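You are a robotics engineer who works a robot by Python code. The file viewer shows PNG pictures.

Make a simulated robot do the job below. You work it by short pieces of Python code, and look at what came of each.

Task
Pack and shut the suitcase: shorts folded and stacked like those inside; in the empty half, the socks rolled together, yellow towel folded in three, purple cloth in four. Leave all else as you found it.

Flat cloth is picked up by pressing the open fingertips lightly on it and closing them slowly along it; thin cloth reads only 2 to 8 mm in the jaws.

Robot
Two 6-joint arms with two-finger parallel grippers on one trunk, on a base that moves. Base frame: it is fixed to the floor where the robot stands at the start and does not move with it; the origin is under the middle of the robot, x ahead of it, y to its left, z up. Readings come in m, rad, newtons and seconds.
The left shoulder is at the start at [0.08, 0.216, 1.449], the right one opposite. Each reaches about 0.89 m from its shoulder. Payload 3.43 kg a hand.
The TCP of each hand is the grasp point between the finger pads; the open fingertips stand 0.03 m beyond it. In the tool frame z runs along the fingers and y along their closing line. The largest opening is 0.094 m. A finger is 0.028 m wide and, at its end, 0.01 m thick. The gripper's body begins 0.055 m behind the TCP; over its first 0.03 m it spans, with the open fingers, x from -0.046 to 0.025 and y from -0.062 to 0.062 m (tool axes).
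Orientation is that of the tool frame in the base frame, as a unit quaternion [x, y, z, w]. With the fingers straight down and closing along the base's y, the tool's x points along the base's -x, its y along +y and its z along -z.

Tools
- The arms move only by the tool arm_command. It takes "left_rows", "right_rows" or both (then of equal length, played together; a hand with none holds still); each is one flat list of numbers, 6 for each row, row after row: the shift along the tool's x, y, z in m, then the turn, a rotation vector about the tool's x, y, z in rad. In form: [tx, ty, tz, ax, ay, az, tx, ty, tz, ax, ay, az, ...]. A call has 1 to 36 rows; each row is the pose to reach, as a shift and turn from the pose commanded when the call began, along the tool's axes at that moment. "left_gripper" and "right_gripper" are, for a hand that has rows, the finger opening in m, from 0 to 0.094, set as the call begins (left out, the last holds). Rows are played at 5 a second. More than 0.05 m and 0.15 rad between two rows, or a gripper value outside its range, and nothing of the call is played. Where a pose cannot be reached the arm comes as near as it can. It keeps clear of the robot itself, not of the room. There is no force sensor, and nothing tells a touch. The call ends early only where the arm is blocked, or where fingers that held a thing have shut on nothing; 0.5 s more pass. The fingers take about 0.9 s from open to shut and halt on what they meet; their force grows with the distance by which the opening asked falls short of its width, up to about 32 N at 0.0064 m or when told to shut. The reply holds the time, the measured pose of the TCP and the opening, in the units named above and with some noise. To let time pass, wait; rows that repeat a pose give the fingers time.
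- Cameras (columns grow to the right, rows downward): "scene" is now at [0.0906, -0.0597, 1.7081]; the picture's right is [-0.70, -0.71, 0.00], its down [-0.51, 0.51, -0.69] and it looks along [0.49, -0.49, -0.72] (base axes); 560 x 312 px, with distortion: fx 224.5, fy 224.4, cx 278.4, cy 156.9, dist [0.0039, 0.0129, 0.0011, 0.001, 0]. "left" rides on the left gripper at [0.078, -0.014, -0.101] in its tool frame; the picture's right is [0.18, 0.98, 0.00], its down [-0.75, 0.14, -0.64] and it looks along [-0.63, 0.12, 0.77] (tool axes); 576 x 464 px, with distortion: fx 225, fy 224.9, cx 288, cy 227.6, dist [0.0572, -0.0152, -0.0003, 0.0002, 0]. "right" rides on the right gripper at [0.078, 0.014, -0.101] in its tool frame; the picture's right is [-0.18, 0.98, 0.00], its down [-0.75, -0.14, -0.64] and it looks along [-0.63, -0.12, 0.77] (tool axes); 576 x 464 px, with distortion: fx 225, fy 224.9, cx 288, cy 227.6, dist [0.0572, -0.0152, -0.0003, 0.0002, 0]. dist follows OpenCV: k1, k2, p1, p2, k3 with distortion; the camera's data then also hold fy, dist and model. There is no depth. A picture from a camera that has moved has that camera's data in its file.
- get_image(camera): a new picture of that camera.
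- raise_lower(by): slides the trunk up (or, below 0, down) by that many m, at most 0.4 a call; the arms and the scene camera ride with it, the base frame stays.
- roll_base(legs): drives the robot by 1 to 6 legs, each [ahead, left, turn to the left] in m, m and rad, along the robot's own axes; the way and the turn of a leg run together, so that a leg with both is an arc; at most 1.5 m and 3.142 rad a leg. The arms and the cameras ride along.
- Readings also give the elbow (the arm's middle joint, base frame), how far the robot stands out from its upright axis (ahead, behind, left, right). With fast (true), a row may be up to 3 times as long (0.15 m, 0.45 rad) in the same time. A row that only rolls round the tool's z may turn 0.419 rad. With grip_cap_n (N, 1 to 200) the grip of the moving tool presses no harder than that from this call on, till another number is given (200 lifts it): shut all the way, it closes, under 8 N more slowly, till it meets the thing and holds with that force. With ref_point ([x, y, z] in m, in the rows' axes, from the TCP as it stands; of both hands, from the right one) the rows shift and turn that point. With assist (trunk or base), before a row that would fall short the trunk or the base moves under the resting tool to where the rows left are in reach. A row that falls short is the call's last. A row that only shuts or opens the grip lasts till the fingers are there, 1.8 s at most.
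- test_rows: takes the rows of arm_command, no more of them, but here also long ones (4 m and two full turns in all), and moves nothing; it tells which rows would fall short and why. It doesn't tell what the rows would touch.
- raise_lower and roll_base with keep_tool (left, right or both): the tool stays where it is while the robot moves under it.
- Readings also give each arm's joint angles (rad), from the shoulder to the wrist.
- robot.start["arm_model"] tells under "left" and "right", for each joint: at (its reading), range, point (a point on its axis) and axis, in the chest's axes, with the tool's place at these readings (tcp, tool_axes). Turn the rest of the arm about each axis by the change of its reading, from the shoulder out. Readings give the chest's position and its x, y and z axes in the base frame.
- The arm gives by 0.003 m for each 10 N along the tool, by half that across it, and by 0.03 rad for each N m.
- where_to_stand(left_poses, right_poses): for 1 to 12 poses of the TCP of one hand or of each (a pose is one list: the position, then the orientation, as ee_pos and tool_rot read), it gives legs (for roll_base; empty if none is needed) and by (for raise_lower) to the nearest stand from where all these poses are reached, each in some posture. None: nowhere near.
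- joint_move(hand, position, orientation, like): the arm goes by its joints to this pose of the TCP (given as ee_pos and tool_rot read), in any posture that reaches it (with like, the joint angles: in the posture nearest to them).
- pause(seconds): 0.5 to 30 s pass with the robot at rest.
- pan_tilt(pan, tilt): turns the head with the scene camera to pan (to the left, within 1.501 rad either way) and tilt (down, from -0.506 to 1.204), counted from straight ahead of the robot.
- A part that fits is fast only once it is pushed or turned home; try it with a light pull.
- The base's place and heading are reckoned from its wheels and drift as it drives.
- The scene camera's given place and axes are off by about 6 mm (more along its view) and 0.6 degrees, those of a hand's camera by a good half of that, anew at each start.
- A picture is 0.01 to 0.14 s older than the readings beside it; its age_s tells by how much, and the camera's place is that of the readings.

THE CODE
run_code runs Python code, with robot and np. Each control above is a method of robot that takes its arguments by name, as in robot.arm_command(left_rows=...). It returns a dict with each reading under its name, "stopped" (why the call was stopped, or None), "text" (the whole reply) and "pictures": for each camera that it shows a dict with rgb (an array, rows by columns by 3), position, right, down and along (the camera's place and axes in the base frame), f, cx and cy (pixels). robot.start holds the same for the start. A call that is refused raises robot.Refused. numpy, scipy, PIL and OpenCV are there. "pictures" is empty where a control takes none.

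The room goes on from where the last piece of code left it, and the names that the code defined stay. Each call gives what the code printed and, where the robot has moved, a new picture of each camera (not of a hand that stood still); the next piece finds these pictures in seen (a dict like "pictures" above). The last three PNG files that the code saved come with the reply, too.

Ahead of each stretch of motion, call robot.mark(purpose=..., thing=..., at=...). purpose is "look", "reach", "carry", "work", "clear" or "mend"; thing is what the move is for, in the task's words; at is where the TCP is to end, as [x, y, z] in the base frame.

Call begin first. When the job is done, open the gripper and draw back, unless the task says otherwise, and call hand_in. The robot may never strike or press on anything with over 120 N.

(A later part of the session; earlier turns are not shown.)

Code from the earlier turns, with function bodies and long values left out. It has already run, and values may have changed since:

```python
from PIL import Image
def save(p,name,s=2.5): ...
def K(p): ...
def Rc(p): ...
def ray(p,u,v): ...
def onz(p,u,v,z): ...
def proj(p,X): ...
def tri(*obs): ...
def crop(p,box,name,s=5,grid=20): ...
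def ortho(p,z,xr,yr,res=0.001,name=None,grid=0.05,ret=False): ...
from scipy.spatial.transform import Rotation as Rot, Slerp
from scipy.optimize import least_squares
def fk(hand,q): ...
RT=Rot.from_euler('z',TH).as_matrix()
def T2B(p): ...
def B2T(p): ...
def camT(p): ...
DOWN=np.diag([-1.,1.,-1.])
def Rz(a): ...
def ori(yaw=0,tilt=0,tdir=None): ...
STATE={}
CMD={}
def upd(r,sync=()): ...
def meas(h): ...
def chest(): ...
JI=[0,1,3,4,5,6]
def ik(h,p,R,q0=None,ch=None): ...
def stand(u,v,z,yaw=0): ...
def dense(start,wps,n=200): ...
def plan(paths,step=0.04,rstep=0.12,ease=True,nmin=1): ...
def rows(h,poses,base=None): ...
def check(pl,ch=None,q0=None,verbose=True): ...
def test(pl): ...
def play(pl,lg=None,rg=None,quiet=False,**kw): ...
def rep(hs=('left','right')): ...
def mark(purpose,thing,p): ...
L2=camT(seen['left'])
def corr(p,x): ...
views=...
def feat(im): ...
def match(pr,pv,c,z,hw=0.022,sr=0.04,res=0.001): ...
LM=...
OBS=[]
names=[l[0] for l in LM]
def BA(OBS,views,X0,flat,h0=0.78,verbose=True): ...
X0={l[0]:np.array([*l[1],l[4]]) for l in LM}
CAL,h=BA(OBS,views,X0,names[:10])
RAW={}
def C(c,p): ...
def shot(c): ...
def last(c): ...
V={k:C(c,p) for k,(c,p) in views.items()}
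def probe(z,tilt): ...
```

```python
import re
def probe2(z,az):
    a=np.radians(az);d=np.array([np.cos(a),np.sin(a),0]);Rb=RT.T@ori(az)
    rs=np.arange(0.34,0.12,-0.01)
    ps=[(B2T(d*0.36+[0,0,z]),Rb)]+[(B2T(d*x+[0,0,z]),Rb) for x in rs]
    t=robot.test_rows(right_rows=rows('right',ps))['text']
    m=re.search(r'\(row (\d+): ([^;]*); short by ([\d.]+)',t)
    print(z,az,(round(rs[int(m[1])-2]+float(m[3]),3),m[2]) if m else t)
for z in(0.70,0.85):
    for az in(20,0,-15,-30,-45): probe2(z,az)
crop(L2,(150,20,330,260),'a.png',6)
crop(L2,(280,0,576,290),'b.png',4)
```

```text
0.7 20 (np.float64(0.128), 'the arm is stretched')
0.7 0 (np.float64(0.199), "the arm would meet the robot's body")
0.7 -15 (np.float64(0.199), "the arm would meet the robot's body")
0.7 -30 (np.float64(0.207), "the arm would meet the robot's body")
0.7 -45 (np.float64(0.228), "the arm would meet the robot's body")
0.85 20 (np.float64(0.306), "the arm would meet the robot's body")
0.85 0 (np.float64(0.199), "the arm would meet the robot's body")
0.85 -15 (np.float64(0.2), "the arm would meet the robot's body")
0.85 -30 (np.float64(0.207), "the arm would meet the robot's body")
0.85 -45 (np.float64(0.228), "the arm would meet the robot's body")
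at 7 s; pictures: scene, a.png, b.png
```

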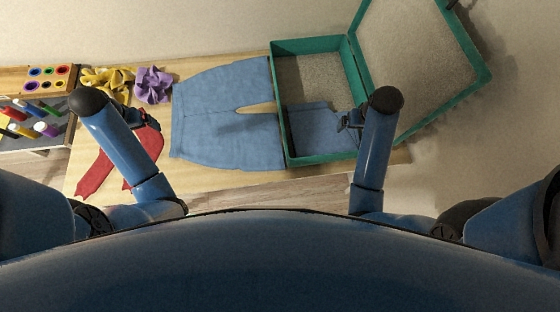

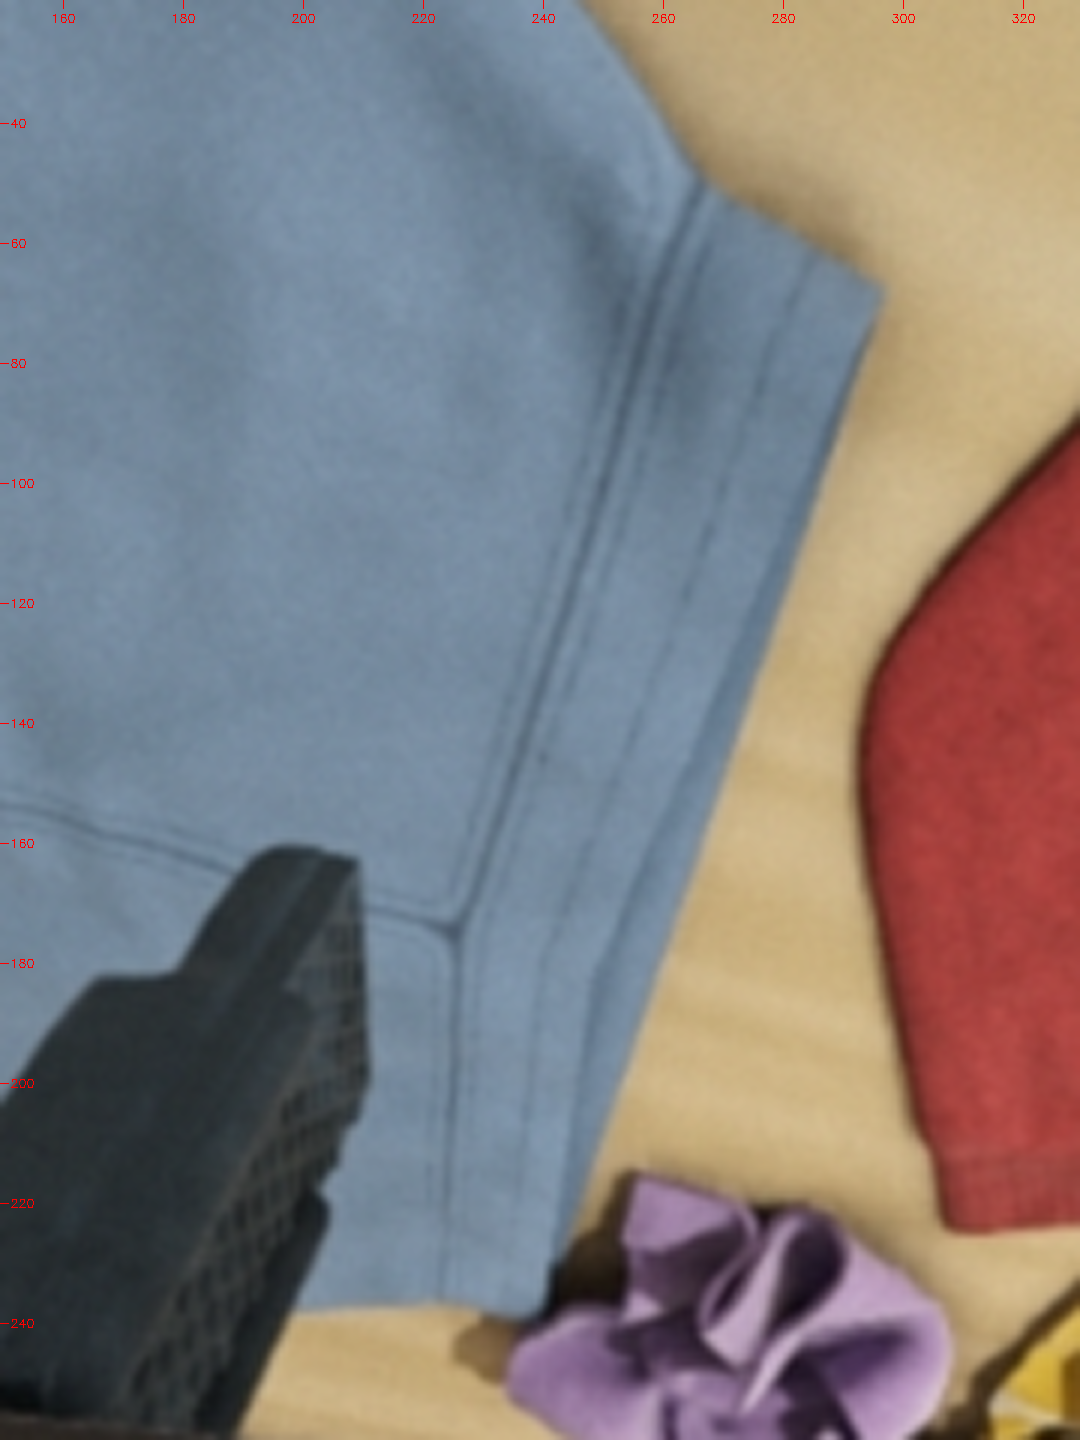

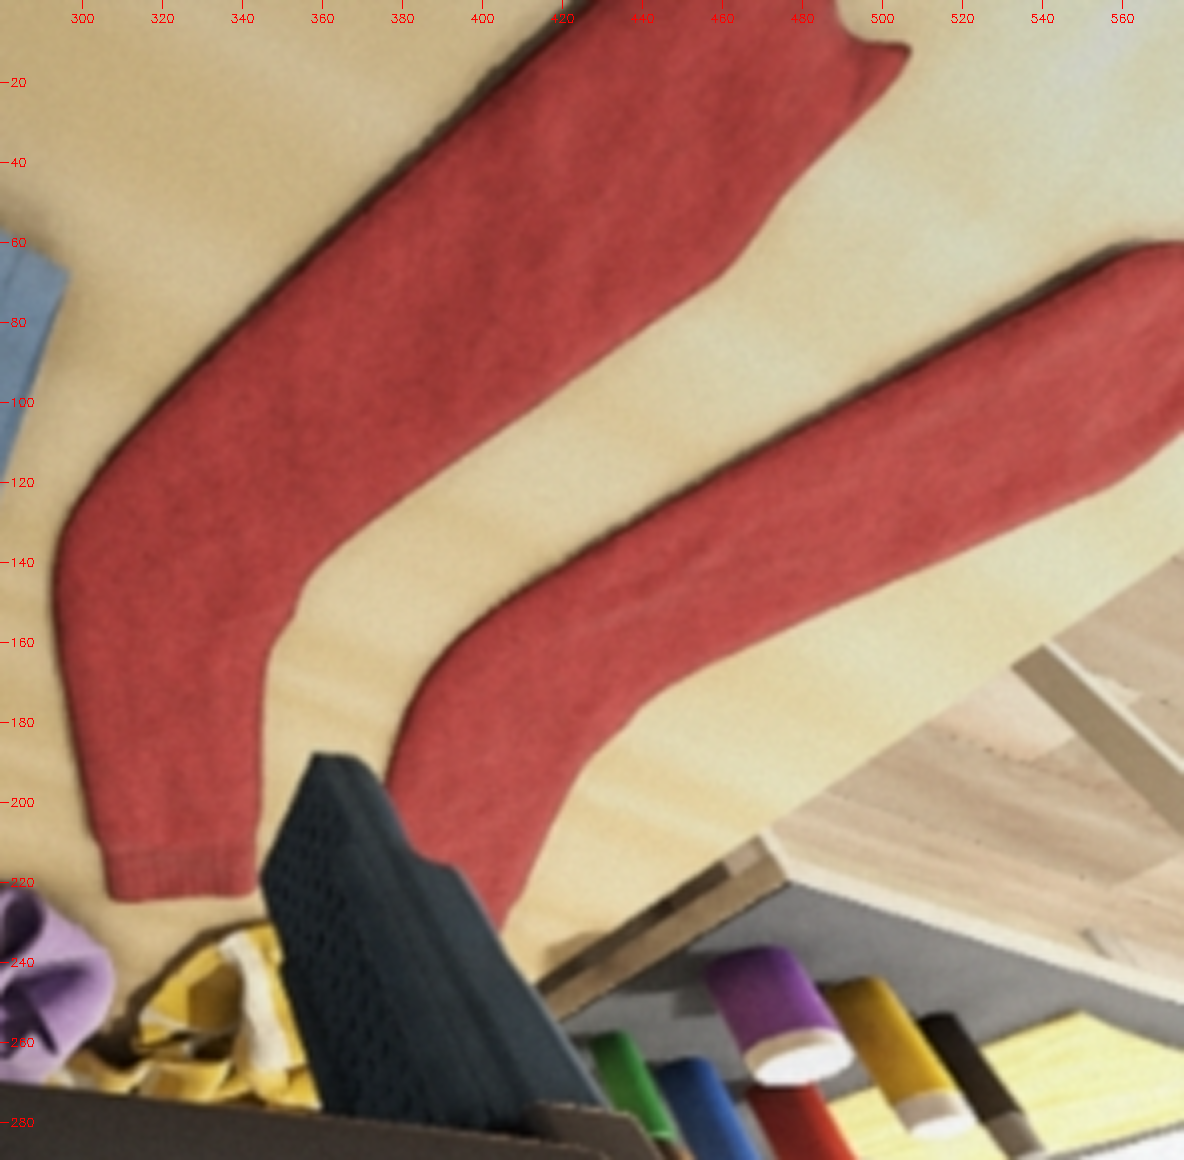

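```python
OFF=np.zeros(3)
def T2B(p): return RT@np.array(p,float)+OFF
def B2T(p): return RT.T@(np.array(p,float)-OFF)
def camT(p):
    q=dict(p)
    for k in('right','down','along'): q[k]=RT.T@np.array(p[k])
    q['position']=B2T(p['position']);return q
def tip(p,R): return (np.array(p,float)-0.03*R[:,2],R)
def tipof(h,cmd=True):
    p,R=CMD[h] if cmd else meas(h);return p+0.03*R[:,2]
def basepose():
    x,y,a=STATE['robot x, y, heading'];p=B2T((x,y,0));return np.array([p[0],p[1],a-np.arctan2(RT[1,0],RT[0,0])])
def leg(frm,to):
    th=to[2]-frm[2];c,s=np.cos(frm[2]),np.sin(frm[2]);d=np.array([[c,s],[-s,c]])@(np.array(to[:2])-frm[:2])
    Vm=np.eye(2) if abs(th)<1e-6 else np.array([[np.sin(th),-(1-np.cos(th))],[1-np.cos(th),np.sin(th)]])/th
    a=np.linalg.solve(Vm,d);return [float(a[0]),float(a[1]),float(th)]
def drive(*goals,**kw):
    f=basepose();legs=[]
    for g in goals:
        g=np.array([g[0],g[1],np.radians(g[2])]);legs.append(leg(f,g));f=g
    r=robot.roll_base(legs=legs,**kw);upd(r,('left','right'));b=basepose()
    print('base',b[:2].round(3),np.degrees(b[2]).round(1),'stopped',r['stopped']);
    if r['stopped']: print(r['text']);raise RuntimeError('stopped')
    return r
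def trunk(z,**kw):
    r=robot.raise_lower(by=float(z-STATE['chest position'][2]),**kw);upd(r,('left','right'));print('chest z',STATE['chest position'][2],'stopped',r['stopped'])
    if r['stopped']: print(r['text']);raise RuntimeError('stopped')
    return r
RL=ori(-90);RR=ori(-90,8)
# offline check of the whole fold
def ikrep(h,pose,ch,q0=None):
    q,e,pts=ik(h,*pose,q0=q0 if q0 is not None else [0,.5,0,1.2,0,-1.7,(1.57 if h=='left' else -1.57)],ch=ch);print(h,pose[0].round(2),'err %.4f'%e,q[JI].round(2),'elbow',pts[3].round(2));return q
def tilted(R,t,az=0):
    d=np.array([np.cos(np.radians(az)),np.sin(np.radians(az)),0]);return Rot.from_rotvec(np.cross([0,0,-1.],d)*np.radians(t)).as_matrix()@R
A=stand(0,0.15,1.33);B=stand(0.14,0.15,1.33)
for ch,pl_,pr_,tl,tr in((A,(0.52,0.36,0.783),(0.40,-0.05,0.783),0,0),(A,(0.42,0.36,0.81),(0.30,-0.05,0.82),5,8),(A,(0.46,0.36,0.90),(0.37,-0.05,0.98),20,40),(A,(0.52,0.36,0.945),(0.52,-0.05,1.07),25,45),(B,(0.66,0.36,0.945),(0.66,-0.05,1.07),25,45),(B,(0.775,0.36,0.795),(0.895,-0.05,0.795),10,25)):
    ikrep('left',tip(pl_,tilted(RL,tl)),ch);ikrep('right',tip(pr_,tilted(RR,tr)),ch)
```

```text
left [0.52 0.36 0.81] err 0.0000 [-0.01  0.24  1.54 -0.   -1.78 -1.56] elbow [0.2  0.36 0.99]
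right [ 0.4  -0.05  0.81] err 0.0000 [-0.15 -0.08  1.92 -0.14 -1.86  1.68] elbow [ 0.09 -0.06  0.97]
left [0.42 0.36 0.84] err 0.0000 [-0.02 -0.07  2.01 -0.   -1.85 -1.55] elbow [0.09 0.37 0.97]
right [ 0.3  -0.05  0.85] err 0.1606 [-1.67 -1.02  2.46 -0.41 -1.59 -3.  ] elbow [ 0.11 -0.35  1.11]
left [0.45 0.36 0.93] err 0.0000 [-0.02 -0.05  2.24 -0.01 -1.84 -1.55] elbow [0.1  0.37 0.97]
right [ 0.35 -0.05  1.  ] err 0.1461 [-1.71 -1.06  2.57 -0.93 -1.73 -3.  ] elbow [ 0.12 -0.36  1.12]
left [0.51 0.36 0.97] err 0.0000 [-0.02  0.12  2.18 -0.01 -1.86 -1.56] elbow [0.16 0.36 0.97]
right [ 0.5  -0.05  1.09] err 0.0931 [ 0.19  0.13  2.51 -2.86  1.86 -1.62] elbow [ 0.16 -0.08  0.98]
left [0.65 0.36 0.97] err 0.0000 [-0.02  0.12  2.18 -0.01 -1.86 -1.56] elbow [0.3  0.36 0.97]
right [ 0.64 -0.05  1.09] err 0.0931 [ 0.19  0.13  2.51 -2.86  1.86 -1.62] elbow [ 0.3  -0.08  0.98]
left [0.77 0.36 0.82] err 0.0000 [-0.01  0.46  1.24 -0.   -1.52 -1.56] elbow [0.41 0.36 1.02]
right [ 0.88 -0.05  0.82] err 0.1533 [-0.07  0.84  0.03 -1.67 -0.14 -3.  ] elbow [ 0.51 -0.05  1.12]
at 7 s; pictures: none, as the robot has not moved
```

```python
def ikrep(h,pose,ch,q0=None):
    best=None
    for q6 in(0,1.57,-1.57):
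        q,e,pts=ik(h,*pose,q0=[0,.5,0,1.2,0,-1.7,q6] if q0 is None else q0,ch=ch)
        if best is None or e<best[1]-1e-4: best=(q,e,pts)
    q,e,pts=best;print(h,pose[0].round(2),'err %.4f'%e,q[JI].round(2),'elbow',pts[3].round(2));return q
for ch,pl_,pr_,tl,tr in((A,(0.42,0.36,0.81),(0.31,-0.05,0.82),5,3),(A,(0.46,0.36,0.90),(0.38,-0.05,0.98),20,28),(A,(0.52,0.36,0.945),(0.52,-0.05,1.06),25,45),(B,(0.775,0.36,0.795),(0.895,-0.05,0.795),10,25)):
    ikrep('right',tip(pr_,tilted(RR,tr)),ch)
A=stand(0,0.15,1.449)
for ch,pl_,pr_,tl,tr in((A,(0.42,0.36,0.81),(0.31,-0.05,0.82),5,3),(A,(0.46,0.36,0.90),(0.38,-0.05,0.98),20,15),(A,(0.52,0.36,0.945),(0.52,-0.05,1.06),25,25)):
    ikrep('right',tip(pr_,tilted(RR,tr)),ch)
```

```text
right [ 0.31 -0.05  0.85] err 0.0000 [-0.22 -0.34  2.27 -0.16 -1.9   1.74] elbow [-0.01 -0.08  0.98]
right [ 0.37 -0.05  1.01] err 0.0217 [-0.26 -0.17  2.57 -0.29 -1.96  1.7 ] elbow [ 0.06 -0.07  0.97]
right [ 0.5  -0.05  1.08] err 0.0000 [-0.17  0.12  2.46 -0.27 -1.81  1.63] elbow [ 0.16 -0.05  0.97]
right [ 0.88 -0.05  0.82] err 0.0000 [-0.08  0.73  0.71 -0.2  -1.02  1.76] elbow [ 0.49 -0.04  1.08]
right [ 0.31 -0.05  0.85] err 0.0000 [-0.22 -0.36  1.91 -0.15 -1.53  1.8 ] elbow [-0.01 -0.09  1.1 ]
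right [ 0.37 -0.05  1.01] err 0.0000 [-0.2  -0.25  2.31 -0.19 -1.82  1.72] elbow [ 0.03 -0.08  1.09]
right [ 0.51 -0.05  1.09] err 0.0000 [-0.14  0.12  2.16 -0.21 -1.85  1.64] elbow [ 0.16 -0.05  1.09]
at 7 s; pictures: none, as the robot has not moved
```

```python
mark('reach','shorts',(0.46,-0.12,1.02))
drive((0.0,0.15,0))
print(CMD['left'][0],CMD['right'][0])
pl=plan({'left':[tip((0.50,0.44,0.94),ori(-55,6,0)),tip((0.52,0.362,0.835),RL)],'right':[tip((0.42,-0.06,0.96),ori(-62,9,-45)),tip((0.40,-0.045,0.835),RR)]},rstep=0.14)
if check(pl):
    mark('reach','shorts',pl['right'][-1][0])
    play(pl,lg=0.045,rg=0.045)
```

```text
base [-0.002  0.143] -0.2 stopped None
[0.4455 0.587  1.0309] [ 0.4614 -0.1272  1.0191]
left n 15 ikerr 0.0000 jump 0.11 elbow zmin 1.097 q end [ 0.01  0.24  1.34  0.   -1.57 -1.58] min [ 0.01  0.15  1.34  0.   -1.92 -1.58] max [ 0.57  0.24  1.95  0.06 -1.57 -0.31] elbow [0.2  0.36 1.11]
right n 15 ikerr 0.0000 jump 0.14 elbow zmin 1.084 q end [-0.19 -0.09  1.72 -0.14 -1.66  1.74] min [-0.19 -0.09  1.72 -0.15 -1.93 -0.03] max [ 0.14  0.03  2.12  0.01 -1.66  1.74] elbow [ 0.09 -0.07  1.08]
t12.0 left at [0.5195 0.3648 0.8643] err mm [-0.5  2.8 -0.7] rot err [-0.001  0.002 -0.001] grip 0.0456
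t12.0 right at [ 0.3995 -0.0377  0.8657] err mm [-0.5  3.1  1. ] rot err [-0.002 -0.002 -0.   ] grip 0.0449
at 12 s; pictures: scene, right, left
```

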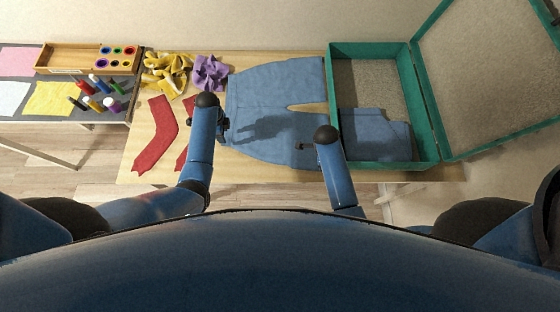

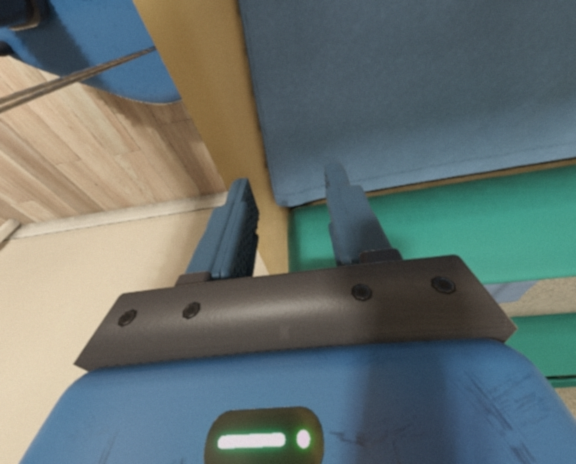

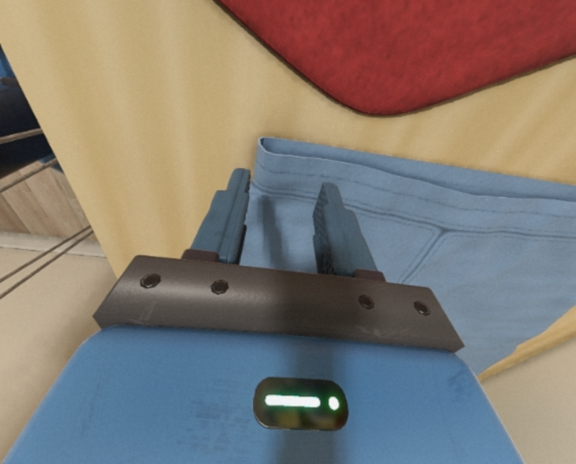

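```python
upd(STATE,('left','right'))
L4=last('left');R4=last('right');P4=last('scene');raw4=dict(RAW)
a=ortho(L4,0.784,(0.42,0.78),(0.22,0.58),res=0.0005,grid=0.02)
b=ortho(R4,0.784,(0.28,0.64),(-0.18,0.18),res=0.0005,grid=0.02)
Image.fromarray(np.hstack([a,b])).save('a.png')
ortho(P4,0.784,(0.25,1.15),(-0.7,1.0),res=0.0012,name='b.png')
crop(L4,(200,80,480,280),'c.png',5)
print(STATE['robot x, y, heading'],basepose())
```

```text
Traceback (most recent call last):
  File "code20", line 6, in <module>
    Image.fromarray(np.hstack([a,b])).save('a.png')
                    ~~~~~~~~~^^^^^^^
ValueError: all the input array dimensions except for the concatenation axis must match exactly, but along dimension 0, the array at index 0 has size 721 and the array at index 1 has size 720
at 12 s; pictures: none, as the robot has not moved
```

```python
def side(ims,name):
    H=min(i.shape[0] for i in ims);Image.fromarray(np.hstack([i[:H] for i in ims])).save(name)
side([a,b],'a.png')
ortho(P4,0.784,(0.25,1.15),(-0.7,1.0),res=0.0012,name='b.png')
crop(L4,(200,80,480,280),'c.png',5)
print(STATE['robot x, y, heading'],basepose())
```

```text
[-0.0215, 0.1413, 0.131] [-0.0023  0.1429 -0.004 ]
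at 12 s; pictures: a.png, b.png, c.png
```

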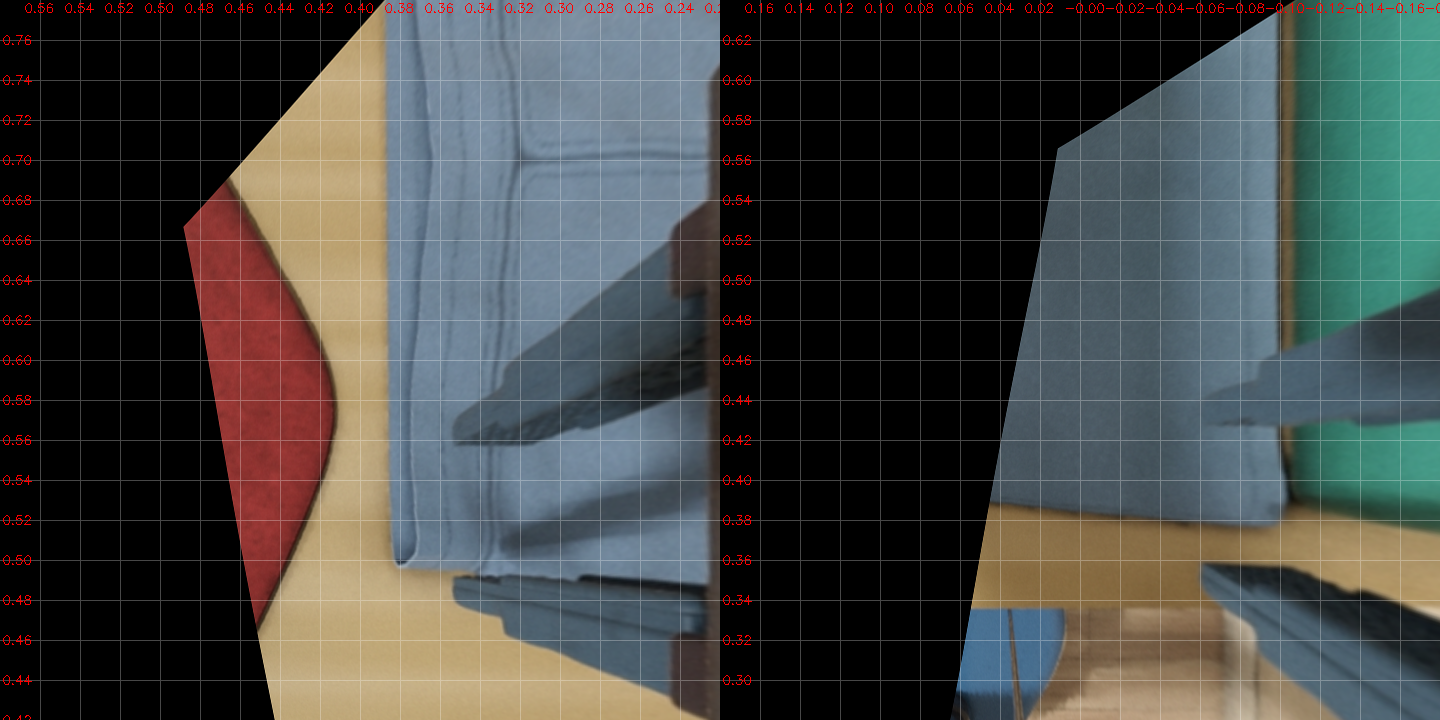

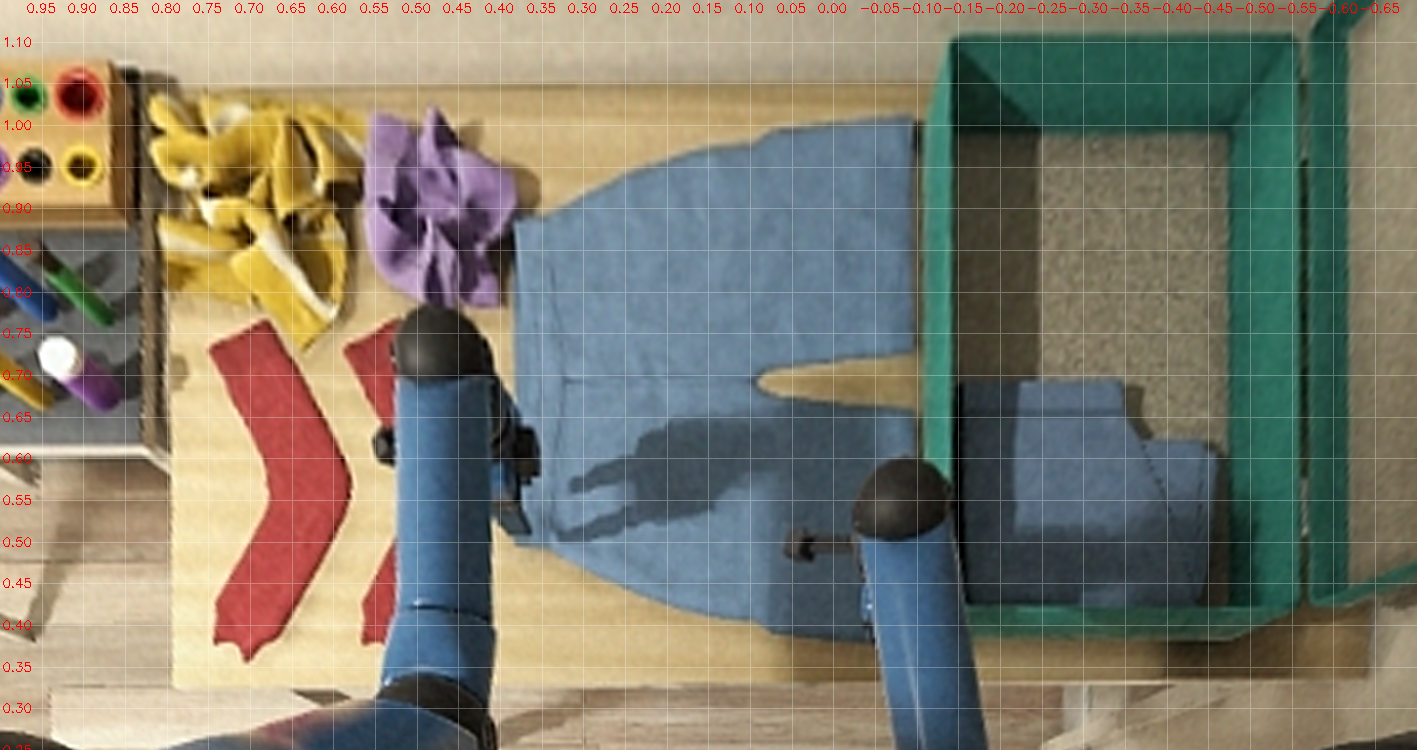

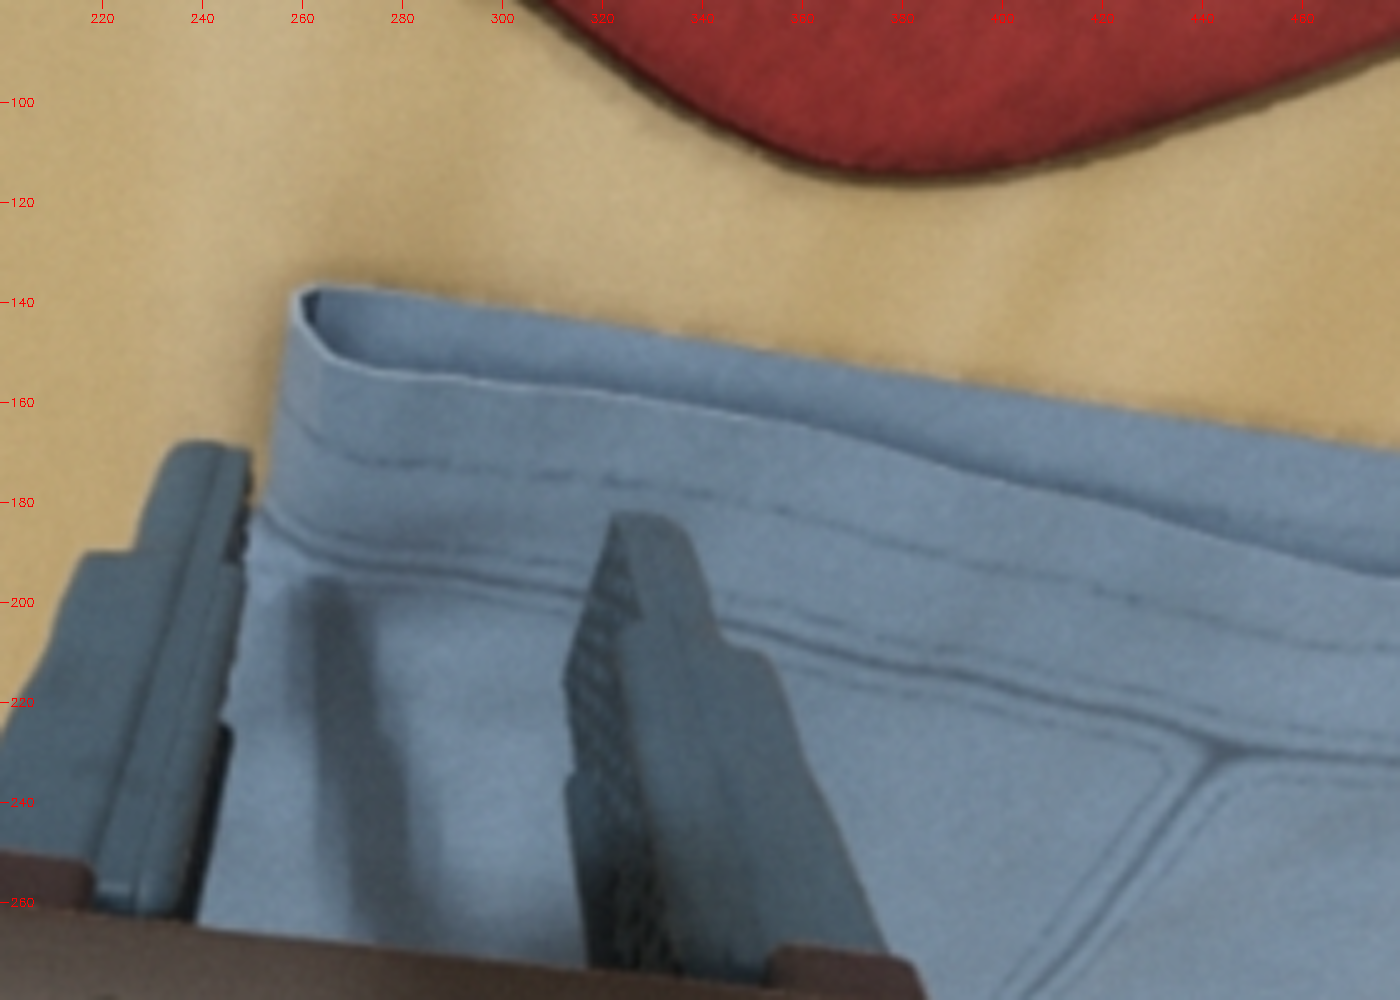

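```python
pl=plan({'left':[tip((0.5145,0.360,0.80),RL),tip((0.5145,0.360,0.781),RL)],'right':[tip((0.3965,-0.049,0.80),RR),tip((0.3965,-0.049,0.7825),RR)]},step=0.018)
mark('reach','shorts',pl['right'][-1][0])
r=play(pl)
```

```text
t13.4 left at [0.5151 0.3597 0.8135] err mm [ 0.6 -0.3  2.5] rot err [-0.002 -0.007  0.002] grip 0.0454
t13.4 right at [ 0.3958 -0.0451  0.8135] err mm [-0.7 -0.3  1.3] rot err [-0.001 -0.006  0.002] grip 0.0449
at 13 s; pictures: scene, right, left
```

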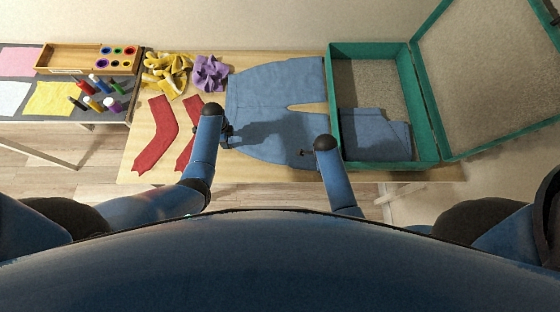

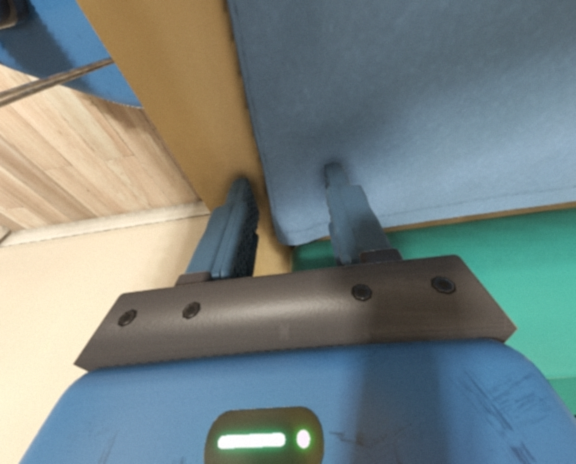

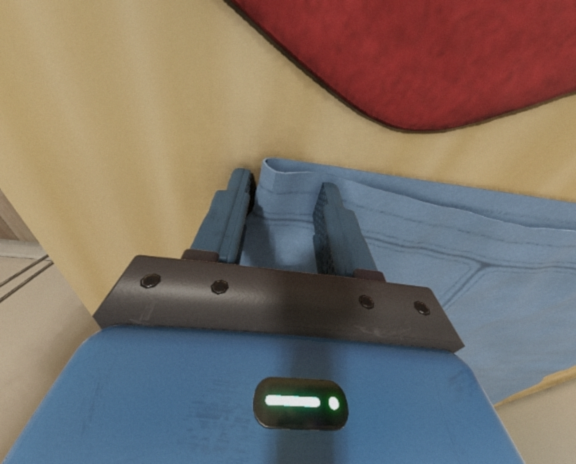

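```python
def hold(hs,n): return {h:[CMD[h]]*n for h in hs}
mark('reach','shorts',CMD['right'][0])
r=play(hold(('left','right'),1),lg=0.0,rg=0.0,grip_cap_n=25)
a=shot('left');b=shot('right')
crop(a,(180,90,460,290),'a.png',4);crop(b,(160,90,440,290),'b.png',4)
```

```text
t15.2 left at [0.5162 0.3593 0.8137] err mm [ 1.7 -0.7  2.7] rot err [-0.002 -0.01  -0.001] grip 0.0088
t15.2 right at [ 0.3962 -0.0451  0.8136] err mm [-0.3 -0.3  1.4] rot err [-0.001 -0.006  0.002] grip 0.0024
at 15 s; pictures: scene, right, left, a.png, b.png
```

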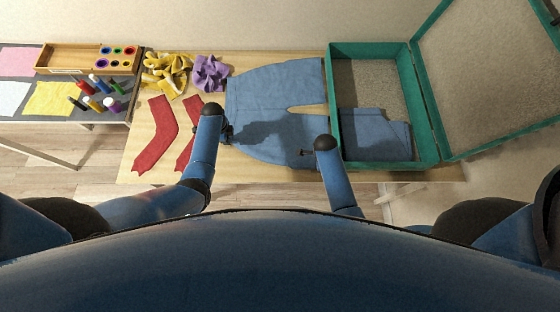

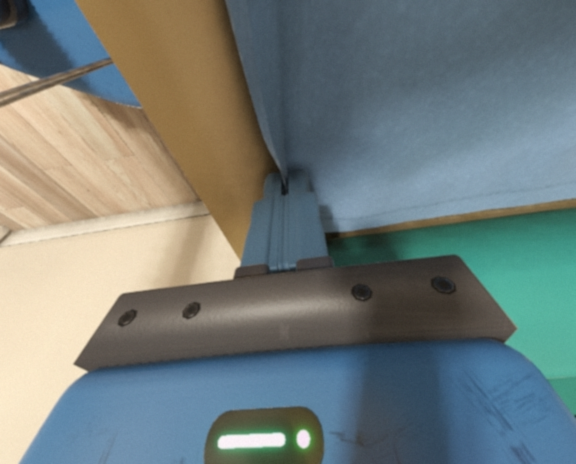

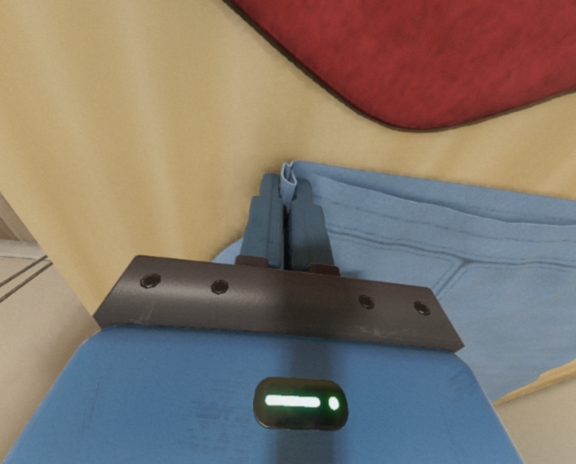

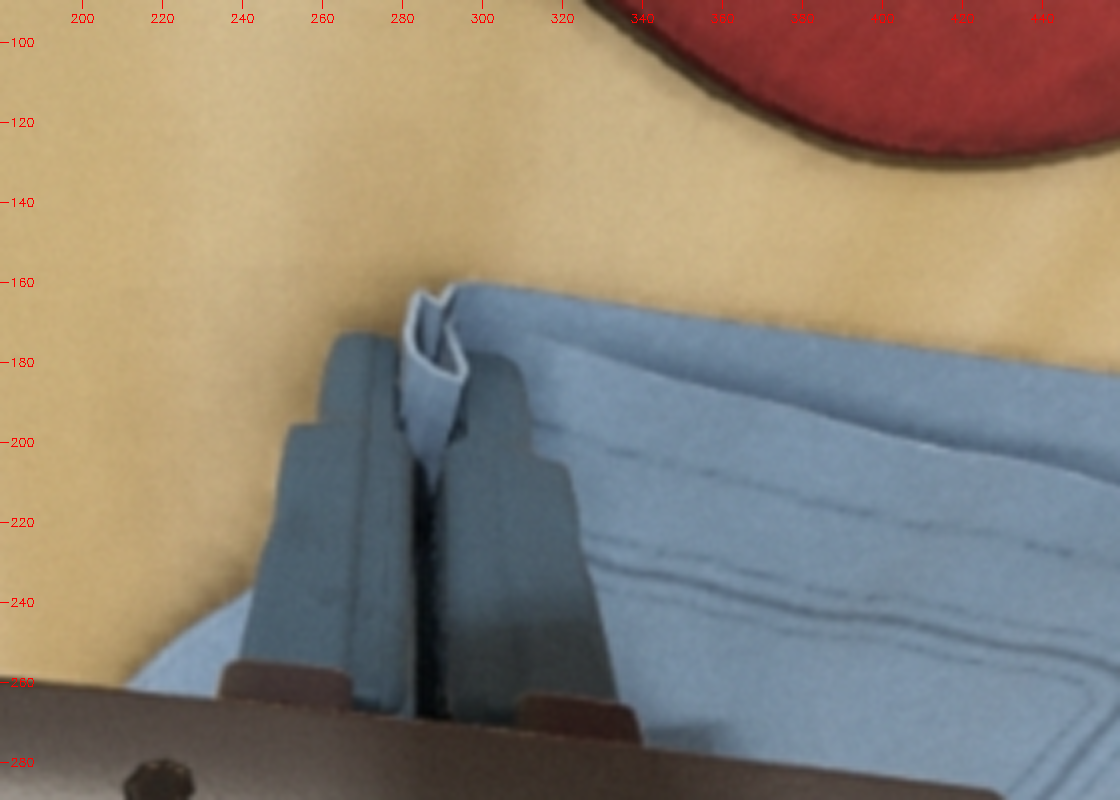

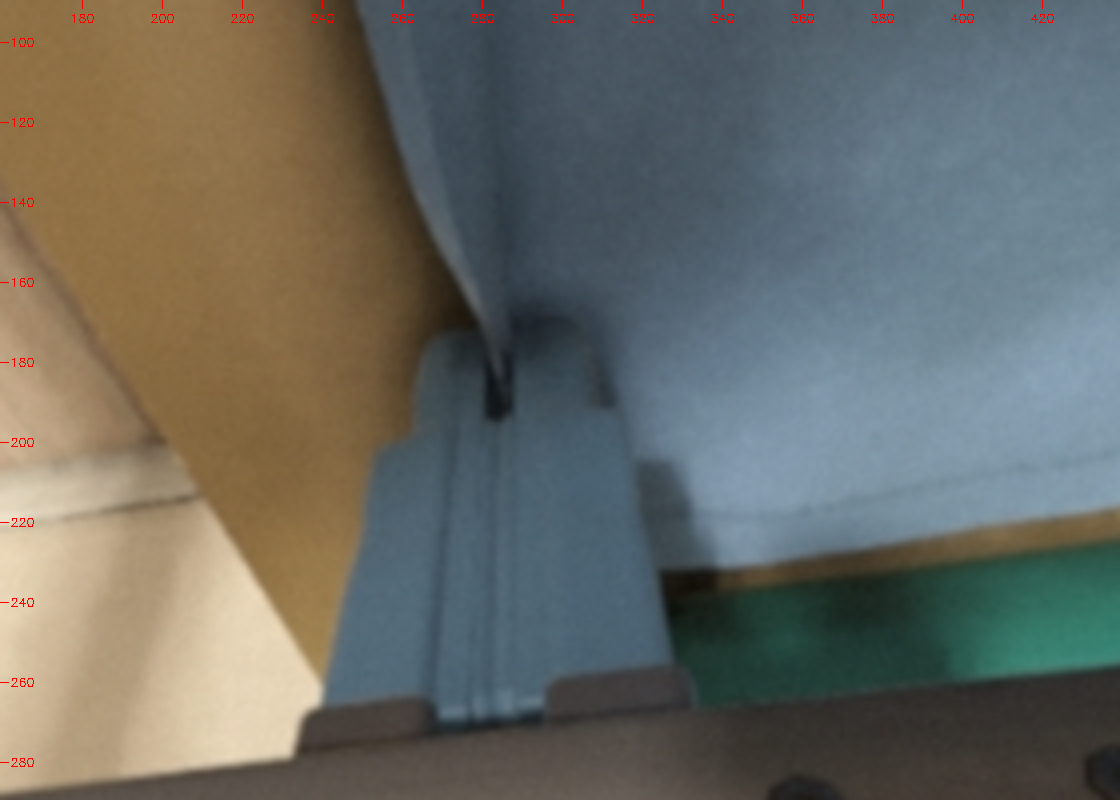

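```python
pl=plan({'left':[tip((0.475,0.364,0.792),RL),tip((0.438,0.368,0.81),RL),tip((0.467,0.368,0.87),tilted(RL,4)),tip((0.523,0.368,0.918),tilted(RL,8))],
 'right':[tip((0.357,-0.045,0.795),RR),tip((0.322,-0.041,0.825),RR),tip((0.371,-0.041,0.938),tilted(RR,12)),tip((0.522,-0.041,1.044),tilted(RR,22))]},step=0.028)
if check(pl):
    mark('work','shorts',pl['right'][-1][0])
    play(pl)
    P5=shot('scene');ortho(P5,0.785,(0.25,1.15),(-0.5,0.8),res=0.001,name='a.png');crop(P5,(190,30,370,200),'b.png',6)
```

```text
left n 16 ikerr 0.0000 jump 0.13 elbow zmin 1.087 q end [ 0.01  0.16  1.69  0.   -1.71 -1.58] min [-0.    0.    1.21 -0.   -1.72 -1.59] max [ 0.02  0.21  1.72  0.   -1.42 -1.57] elbow [0.18 0.36 1.1 ]
right n 16 ikerr 0.0000 jump 0.10 elbow zmin 1.085 q end [-0.17  0.14  2.09 -0.21 -1.87  1.67] min [-0.25 -0.31  1.59 -0.21 -1.88  1.67] max [-0.17  0.14  2.23 -0.14 -1.5   1.81] elbow [ 0.16 -0.05  1.1 ]
t18.9 left at [0.519  0.3679 0.9479] err mm [ 0.2 -0.1  0.2] rot err [-0.003 -0.004 -0.   ] grip 0.0087
t18.9 right at [ 0.5109 -0.0369  1.0716] err mm [ 0.  -0.1  0.1] rot err [ 0.    -0.001  0.001] grip 0.0024
at 20 s; pictures: scene, right, left, a.png, b.png
```

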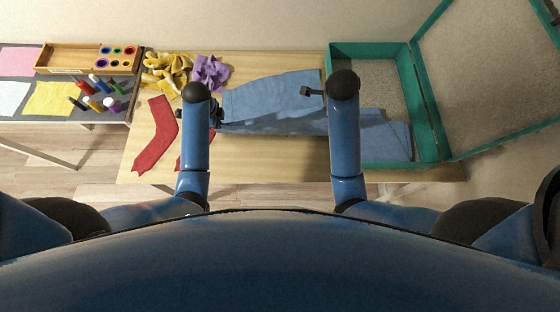

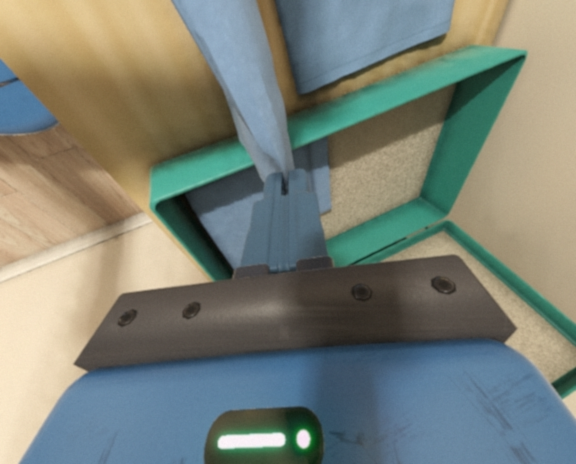

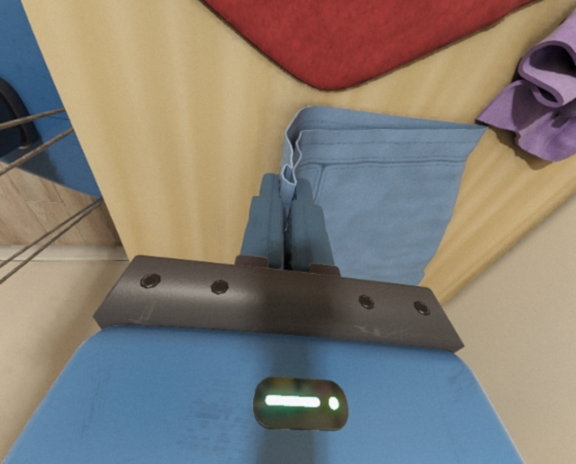

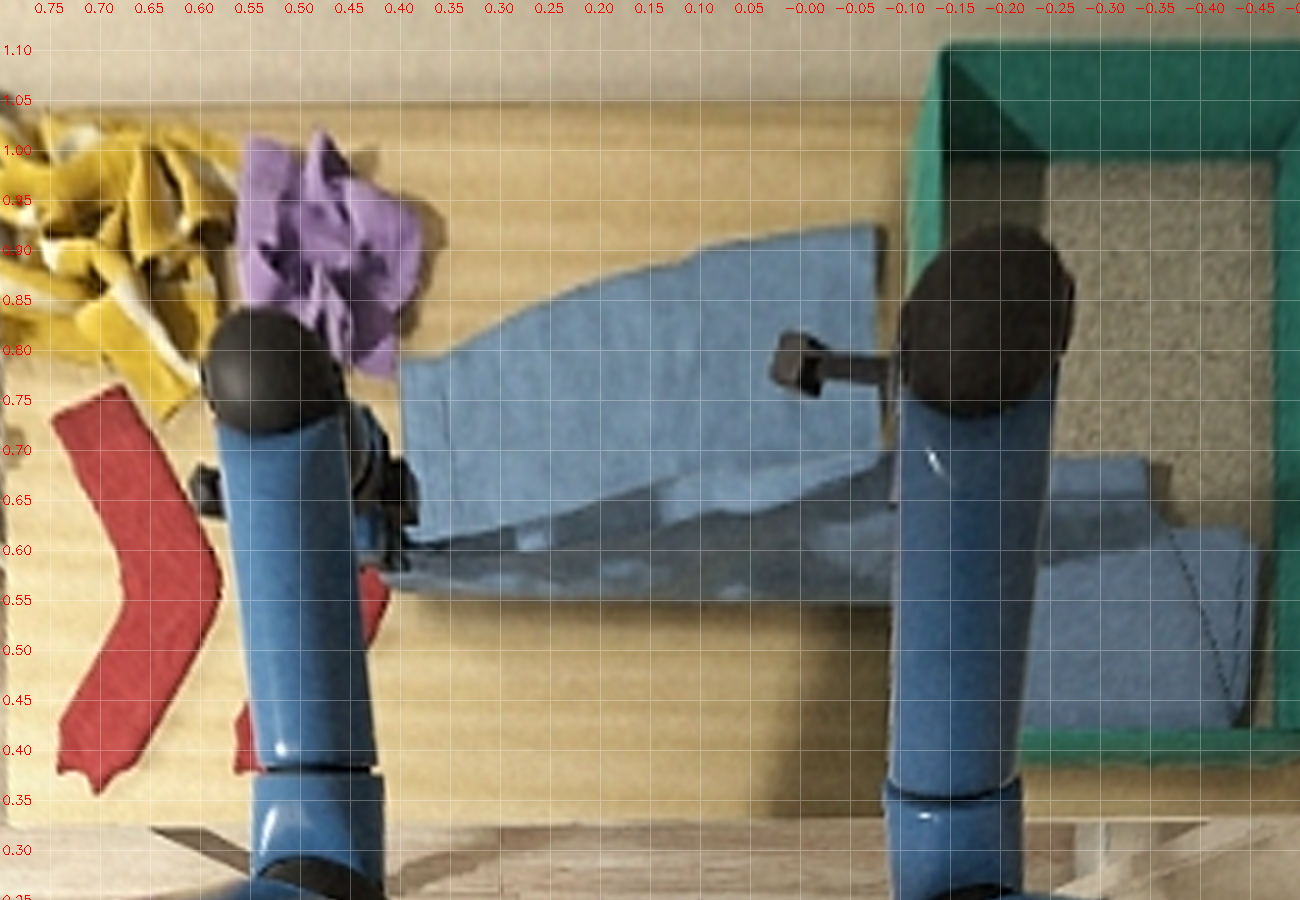

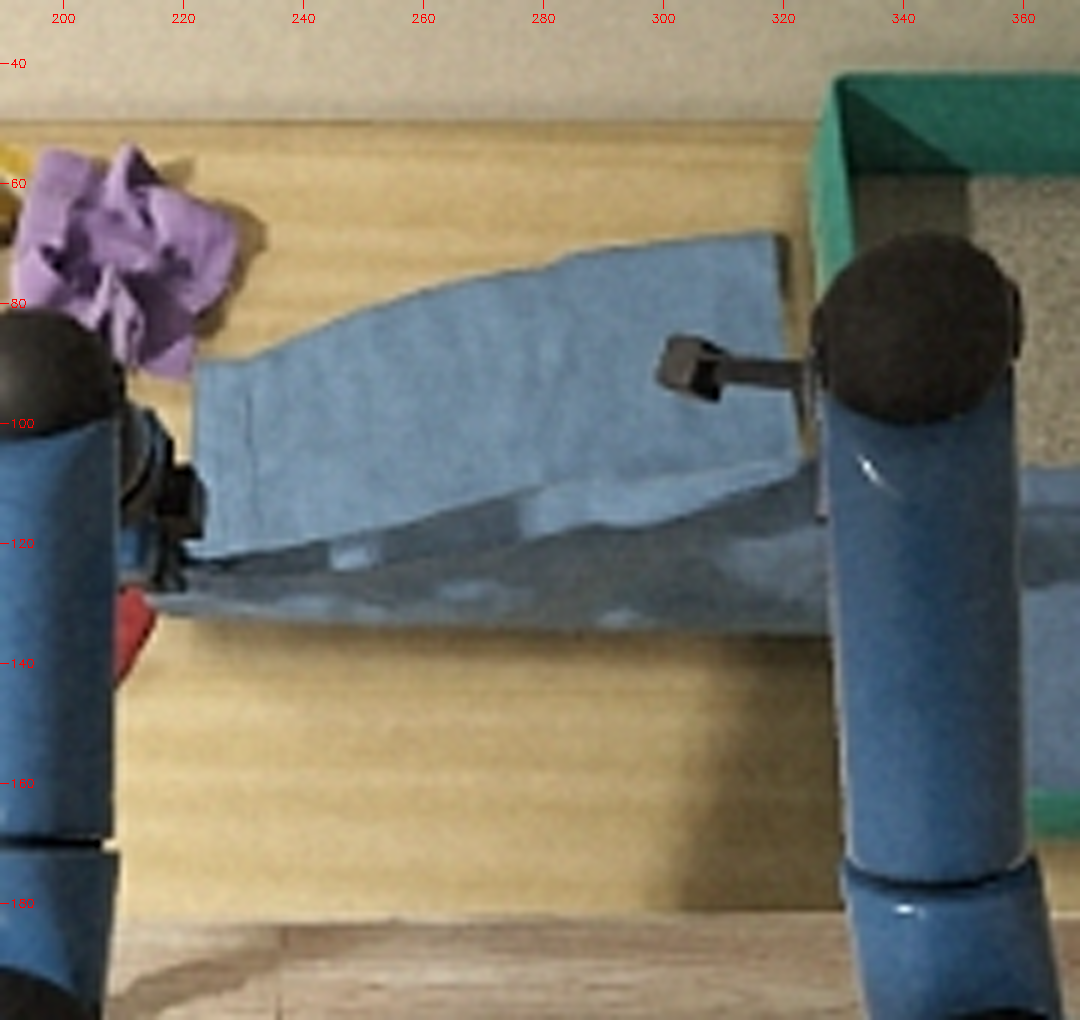

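```python
mark('work','shorts',(0.66,-0.037,1.07))
drive((0.14,0.143,0))
print(tipof('left'),tipof('right'))
pl=plan({'left':[tip((0.702,0.371,0.888),tilted(RL,8))],'right':[tip((0.735,-0.037,1.015),tilted(RR,22)),]},step=0.03)
pl=plan({'left':[tip((0.685,0.370,0.903),tilted(RL,8)),tip((0.705,0.371,0.885),tilted(RL,8))],'right':[tip((0.735,-0.037,1.018),tilted(RR,22)),tip((0.80,-0.035,0.968),tilted(RR,22))]},step=0.03)
assert check(pl)
mark('work','shorts',pl['right'][-1][0])
play(pl)
trunk(1.335,keep_tool='both');print(tipof('left'),tipof('right'))
pl=plan({'left':[tip((0.735,0.372,0.848),tilted(RL,4)),tip((0.748,0.372,0.815),RL)],'right':[tip((0.855,-0.034,0.885),tilted(RR,22)),tip((0.877,-0.033,0.82),tilted(RR,20))]},step=0.025)
assert check(pl)
mark('work','shorts',pl['right'][-1][0])
play(pl)
P6=shot('scene');ortho(P6,0.787,(0.35,1.1),(-0.3,0.6),res=0.0008,name='a.png')
```

```text
base [0.144 0.147] 0.3 stopped None
[0.6639 0.3688 0.9174] [ 0.6641 -0.0399  1.0434]
left n 7 ikerr 0.0000 jump 0.04 elbow zmin 1.098 q end [ 0.02  0.27  1.45  0.   -1.58 -1.59] min [ 0.02  0.17  1.45  0.   -1.7  -1.59] max [ 0.02  0.27  1.67  0.01 -1.58 -1.59] elbow [0.35 0.36 1.11]
right n 7 ikerr 0.0000 jump 0.12 elbow zmin 1.097 q end [-0.13  0.41  1.44 -0.19 -1.49  1.71] min [-0.17  0.17  1.44 -0.21 -1.84  1.67] max [-0.13  0.41  2.04 -0.19 -1.49  1.71] elbow [ 0.4  -0.04  1.13]
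t24.6 left at [0.6998 0.3714 0.9157] err mm [-1.1  0.4  1. ] rot err [-0.004 -0.002  0.001] grip 0.0087
t24.6 right at [ 0.7873 -0.031   0.9965] err mm [-1.6 -0.2  1. ] rot err [-0.    -0.001  0.003] grip 0.0024
chest z 1.3371 stopped None
[0.7043 0.3708 0.8869] [ 0.7991 -0.0345  0.97  ]
left n 9 ikerr 0.0000 jump 0.07 elbow zmin 1.008 q end [ 0.02  0.51  1.22 -0.   -1.72 -1.59] min [ 0.02  0.34  1.22 -0.   -1.9  -1.59] max [ 0.02  0.51  1.69  0.   -1.72 -1.59] elbow [0.43 0.37 1.04]
right n 9 ikerr 0.0000 jump 0.12 elbow zmin 1.041 q end [-0.12  0.71  0.83 -0.19 -1.21  1.75] min [-0.13  0.52  0.83 -0.19 -1.75  1.66] max [-0.12  0.71  1.6  -0.19 -1.21  1.75] elbow [ 0.48 -0.04  1.09]
t29.4 left at [0.7478 0.3723 0.8442] err mm [-0.2  0.3 -0.8] rot err [ 0.     0.    -0.003] grip 0.0087
t29.4 right at [ 0.8663 -0.0296  0.847 ] err mm [-0.5 -0.7 -0.9] rot err [ 0.004 -0.005 -0.003] grip 0.0024
at 30 s; pictures: scene, right, left, a.png
```

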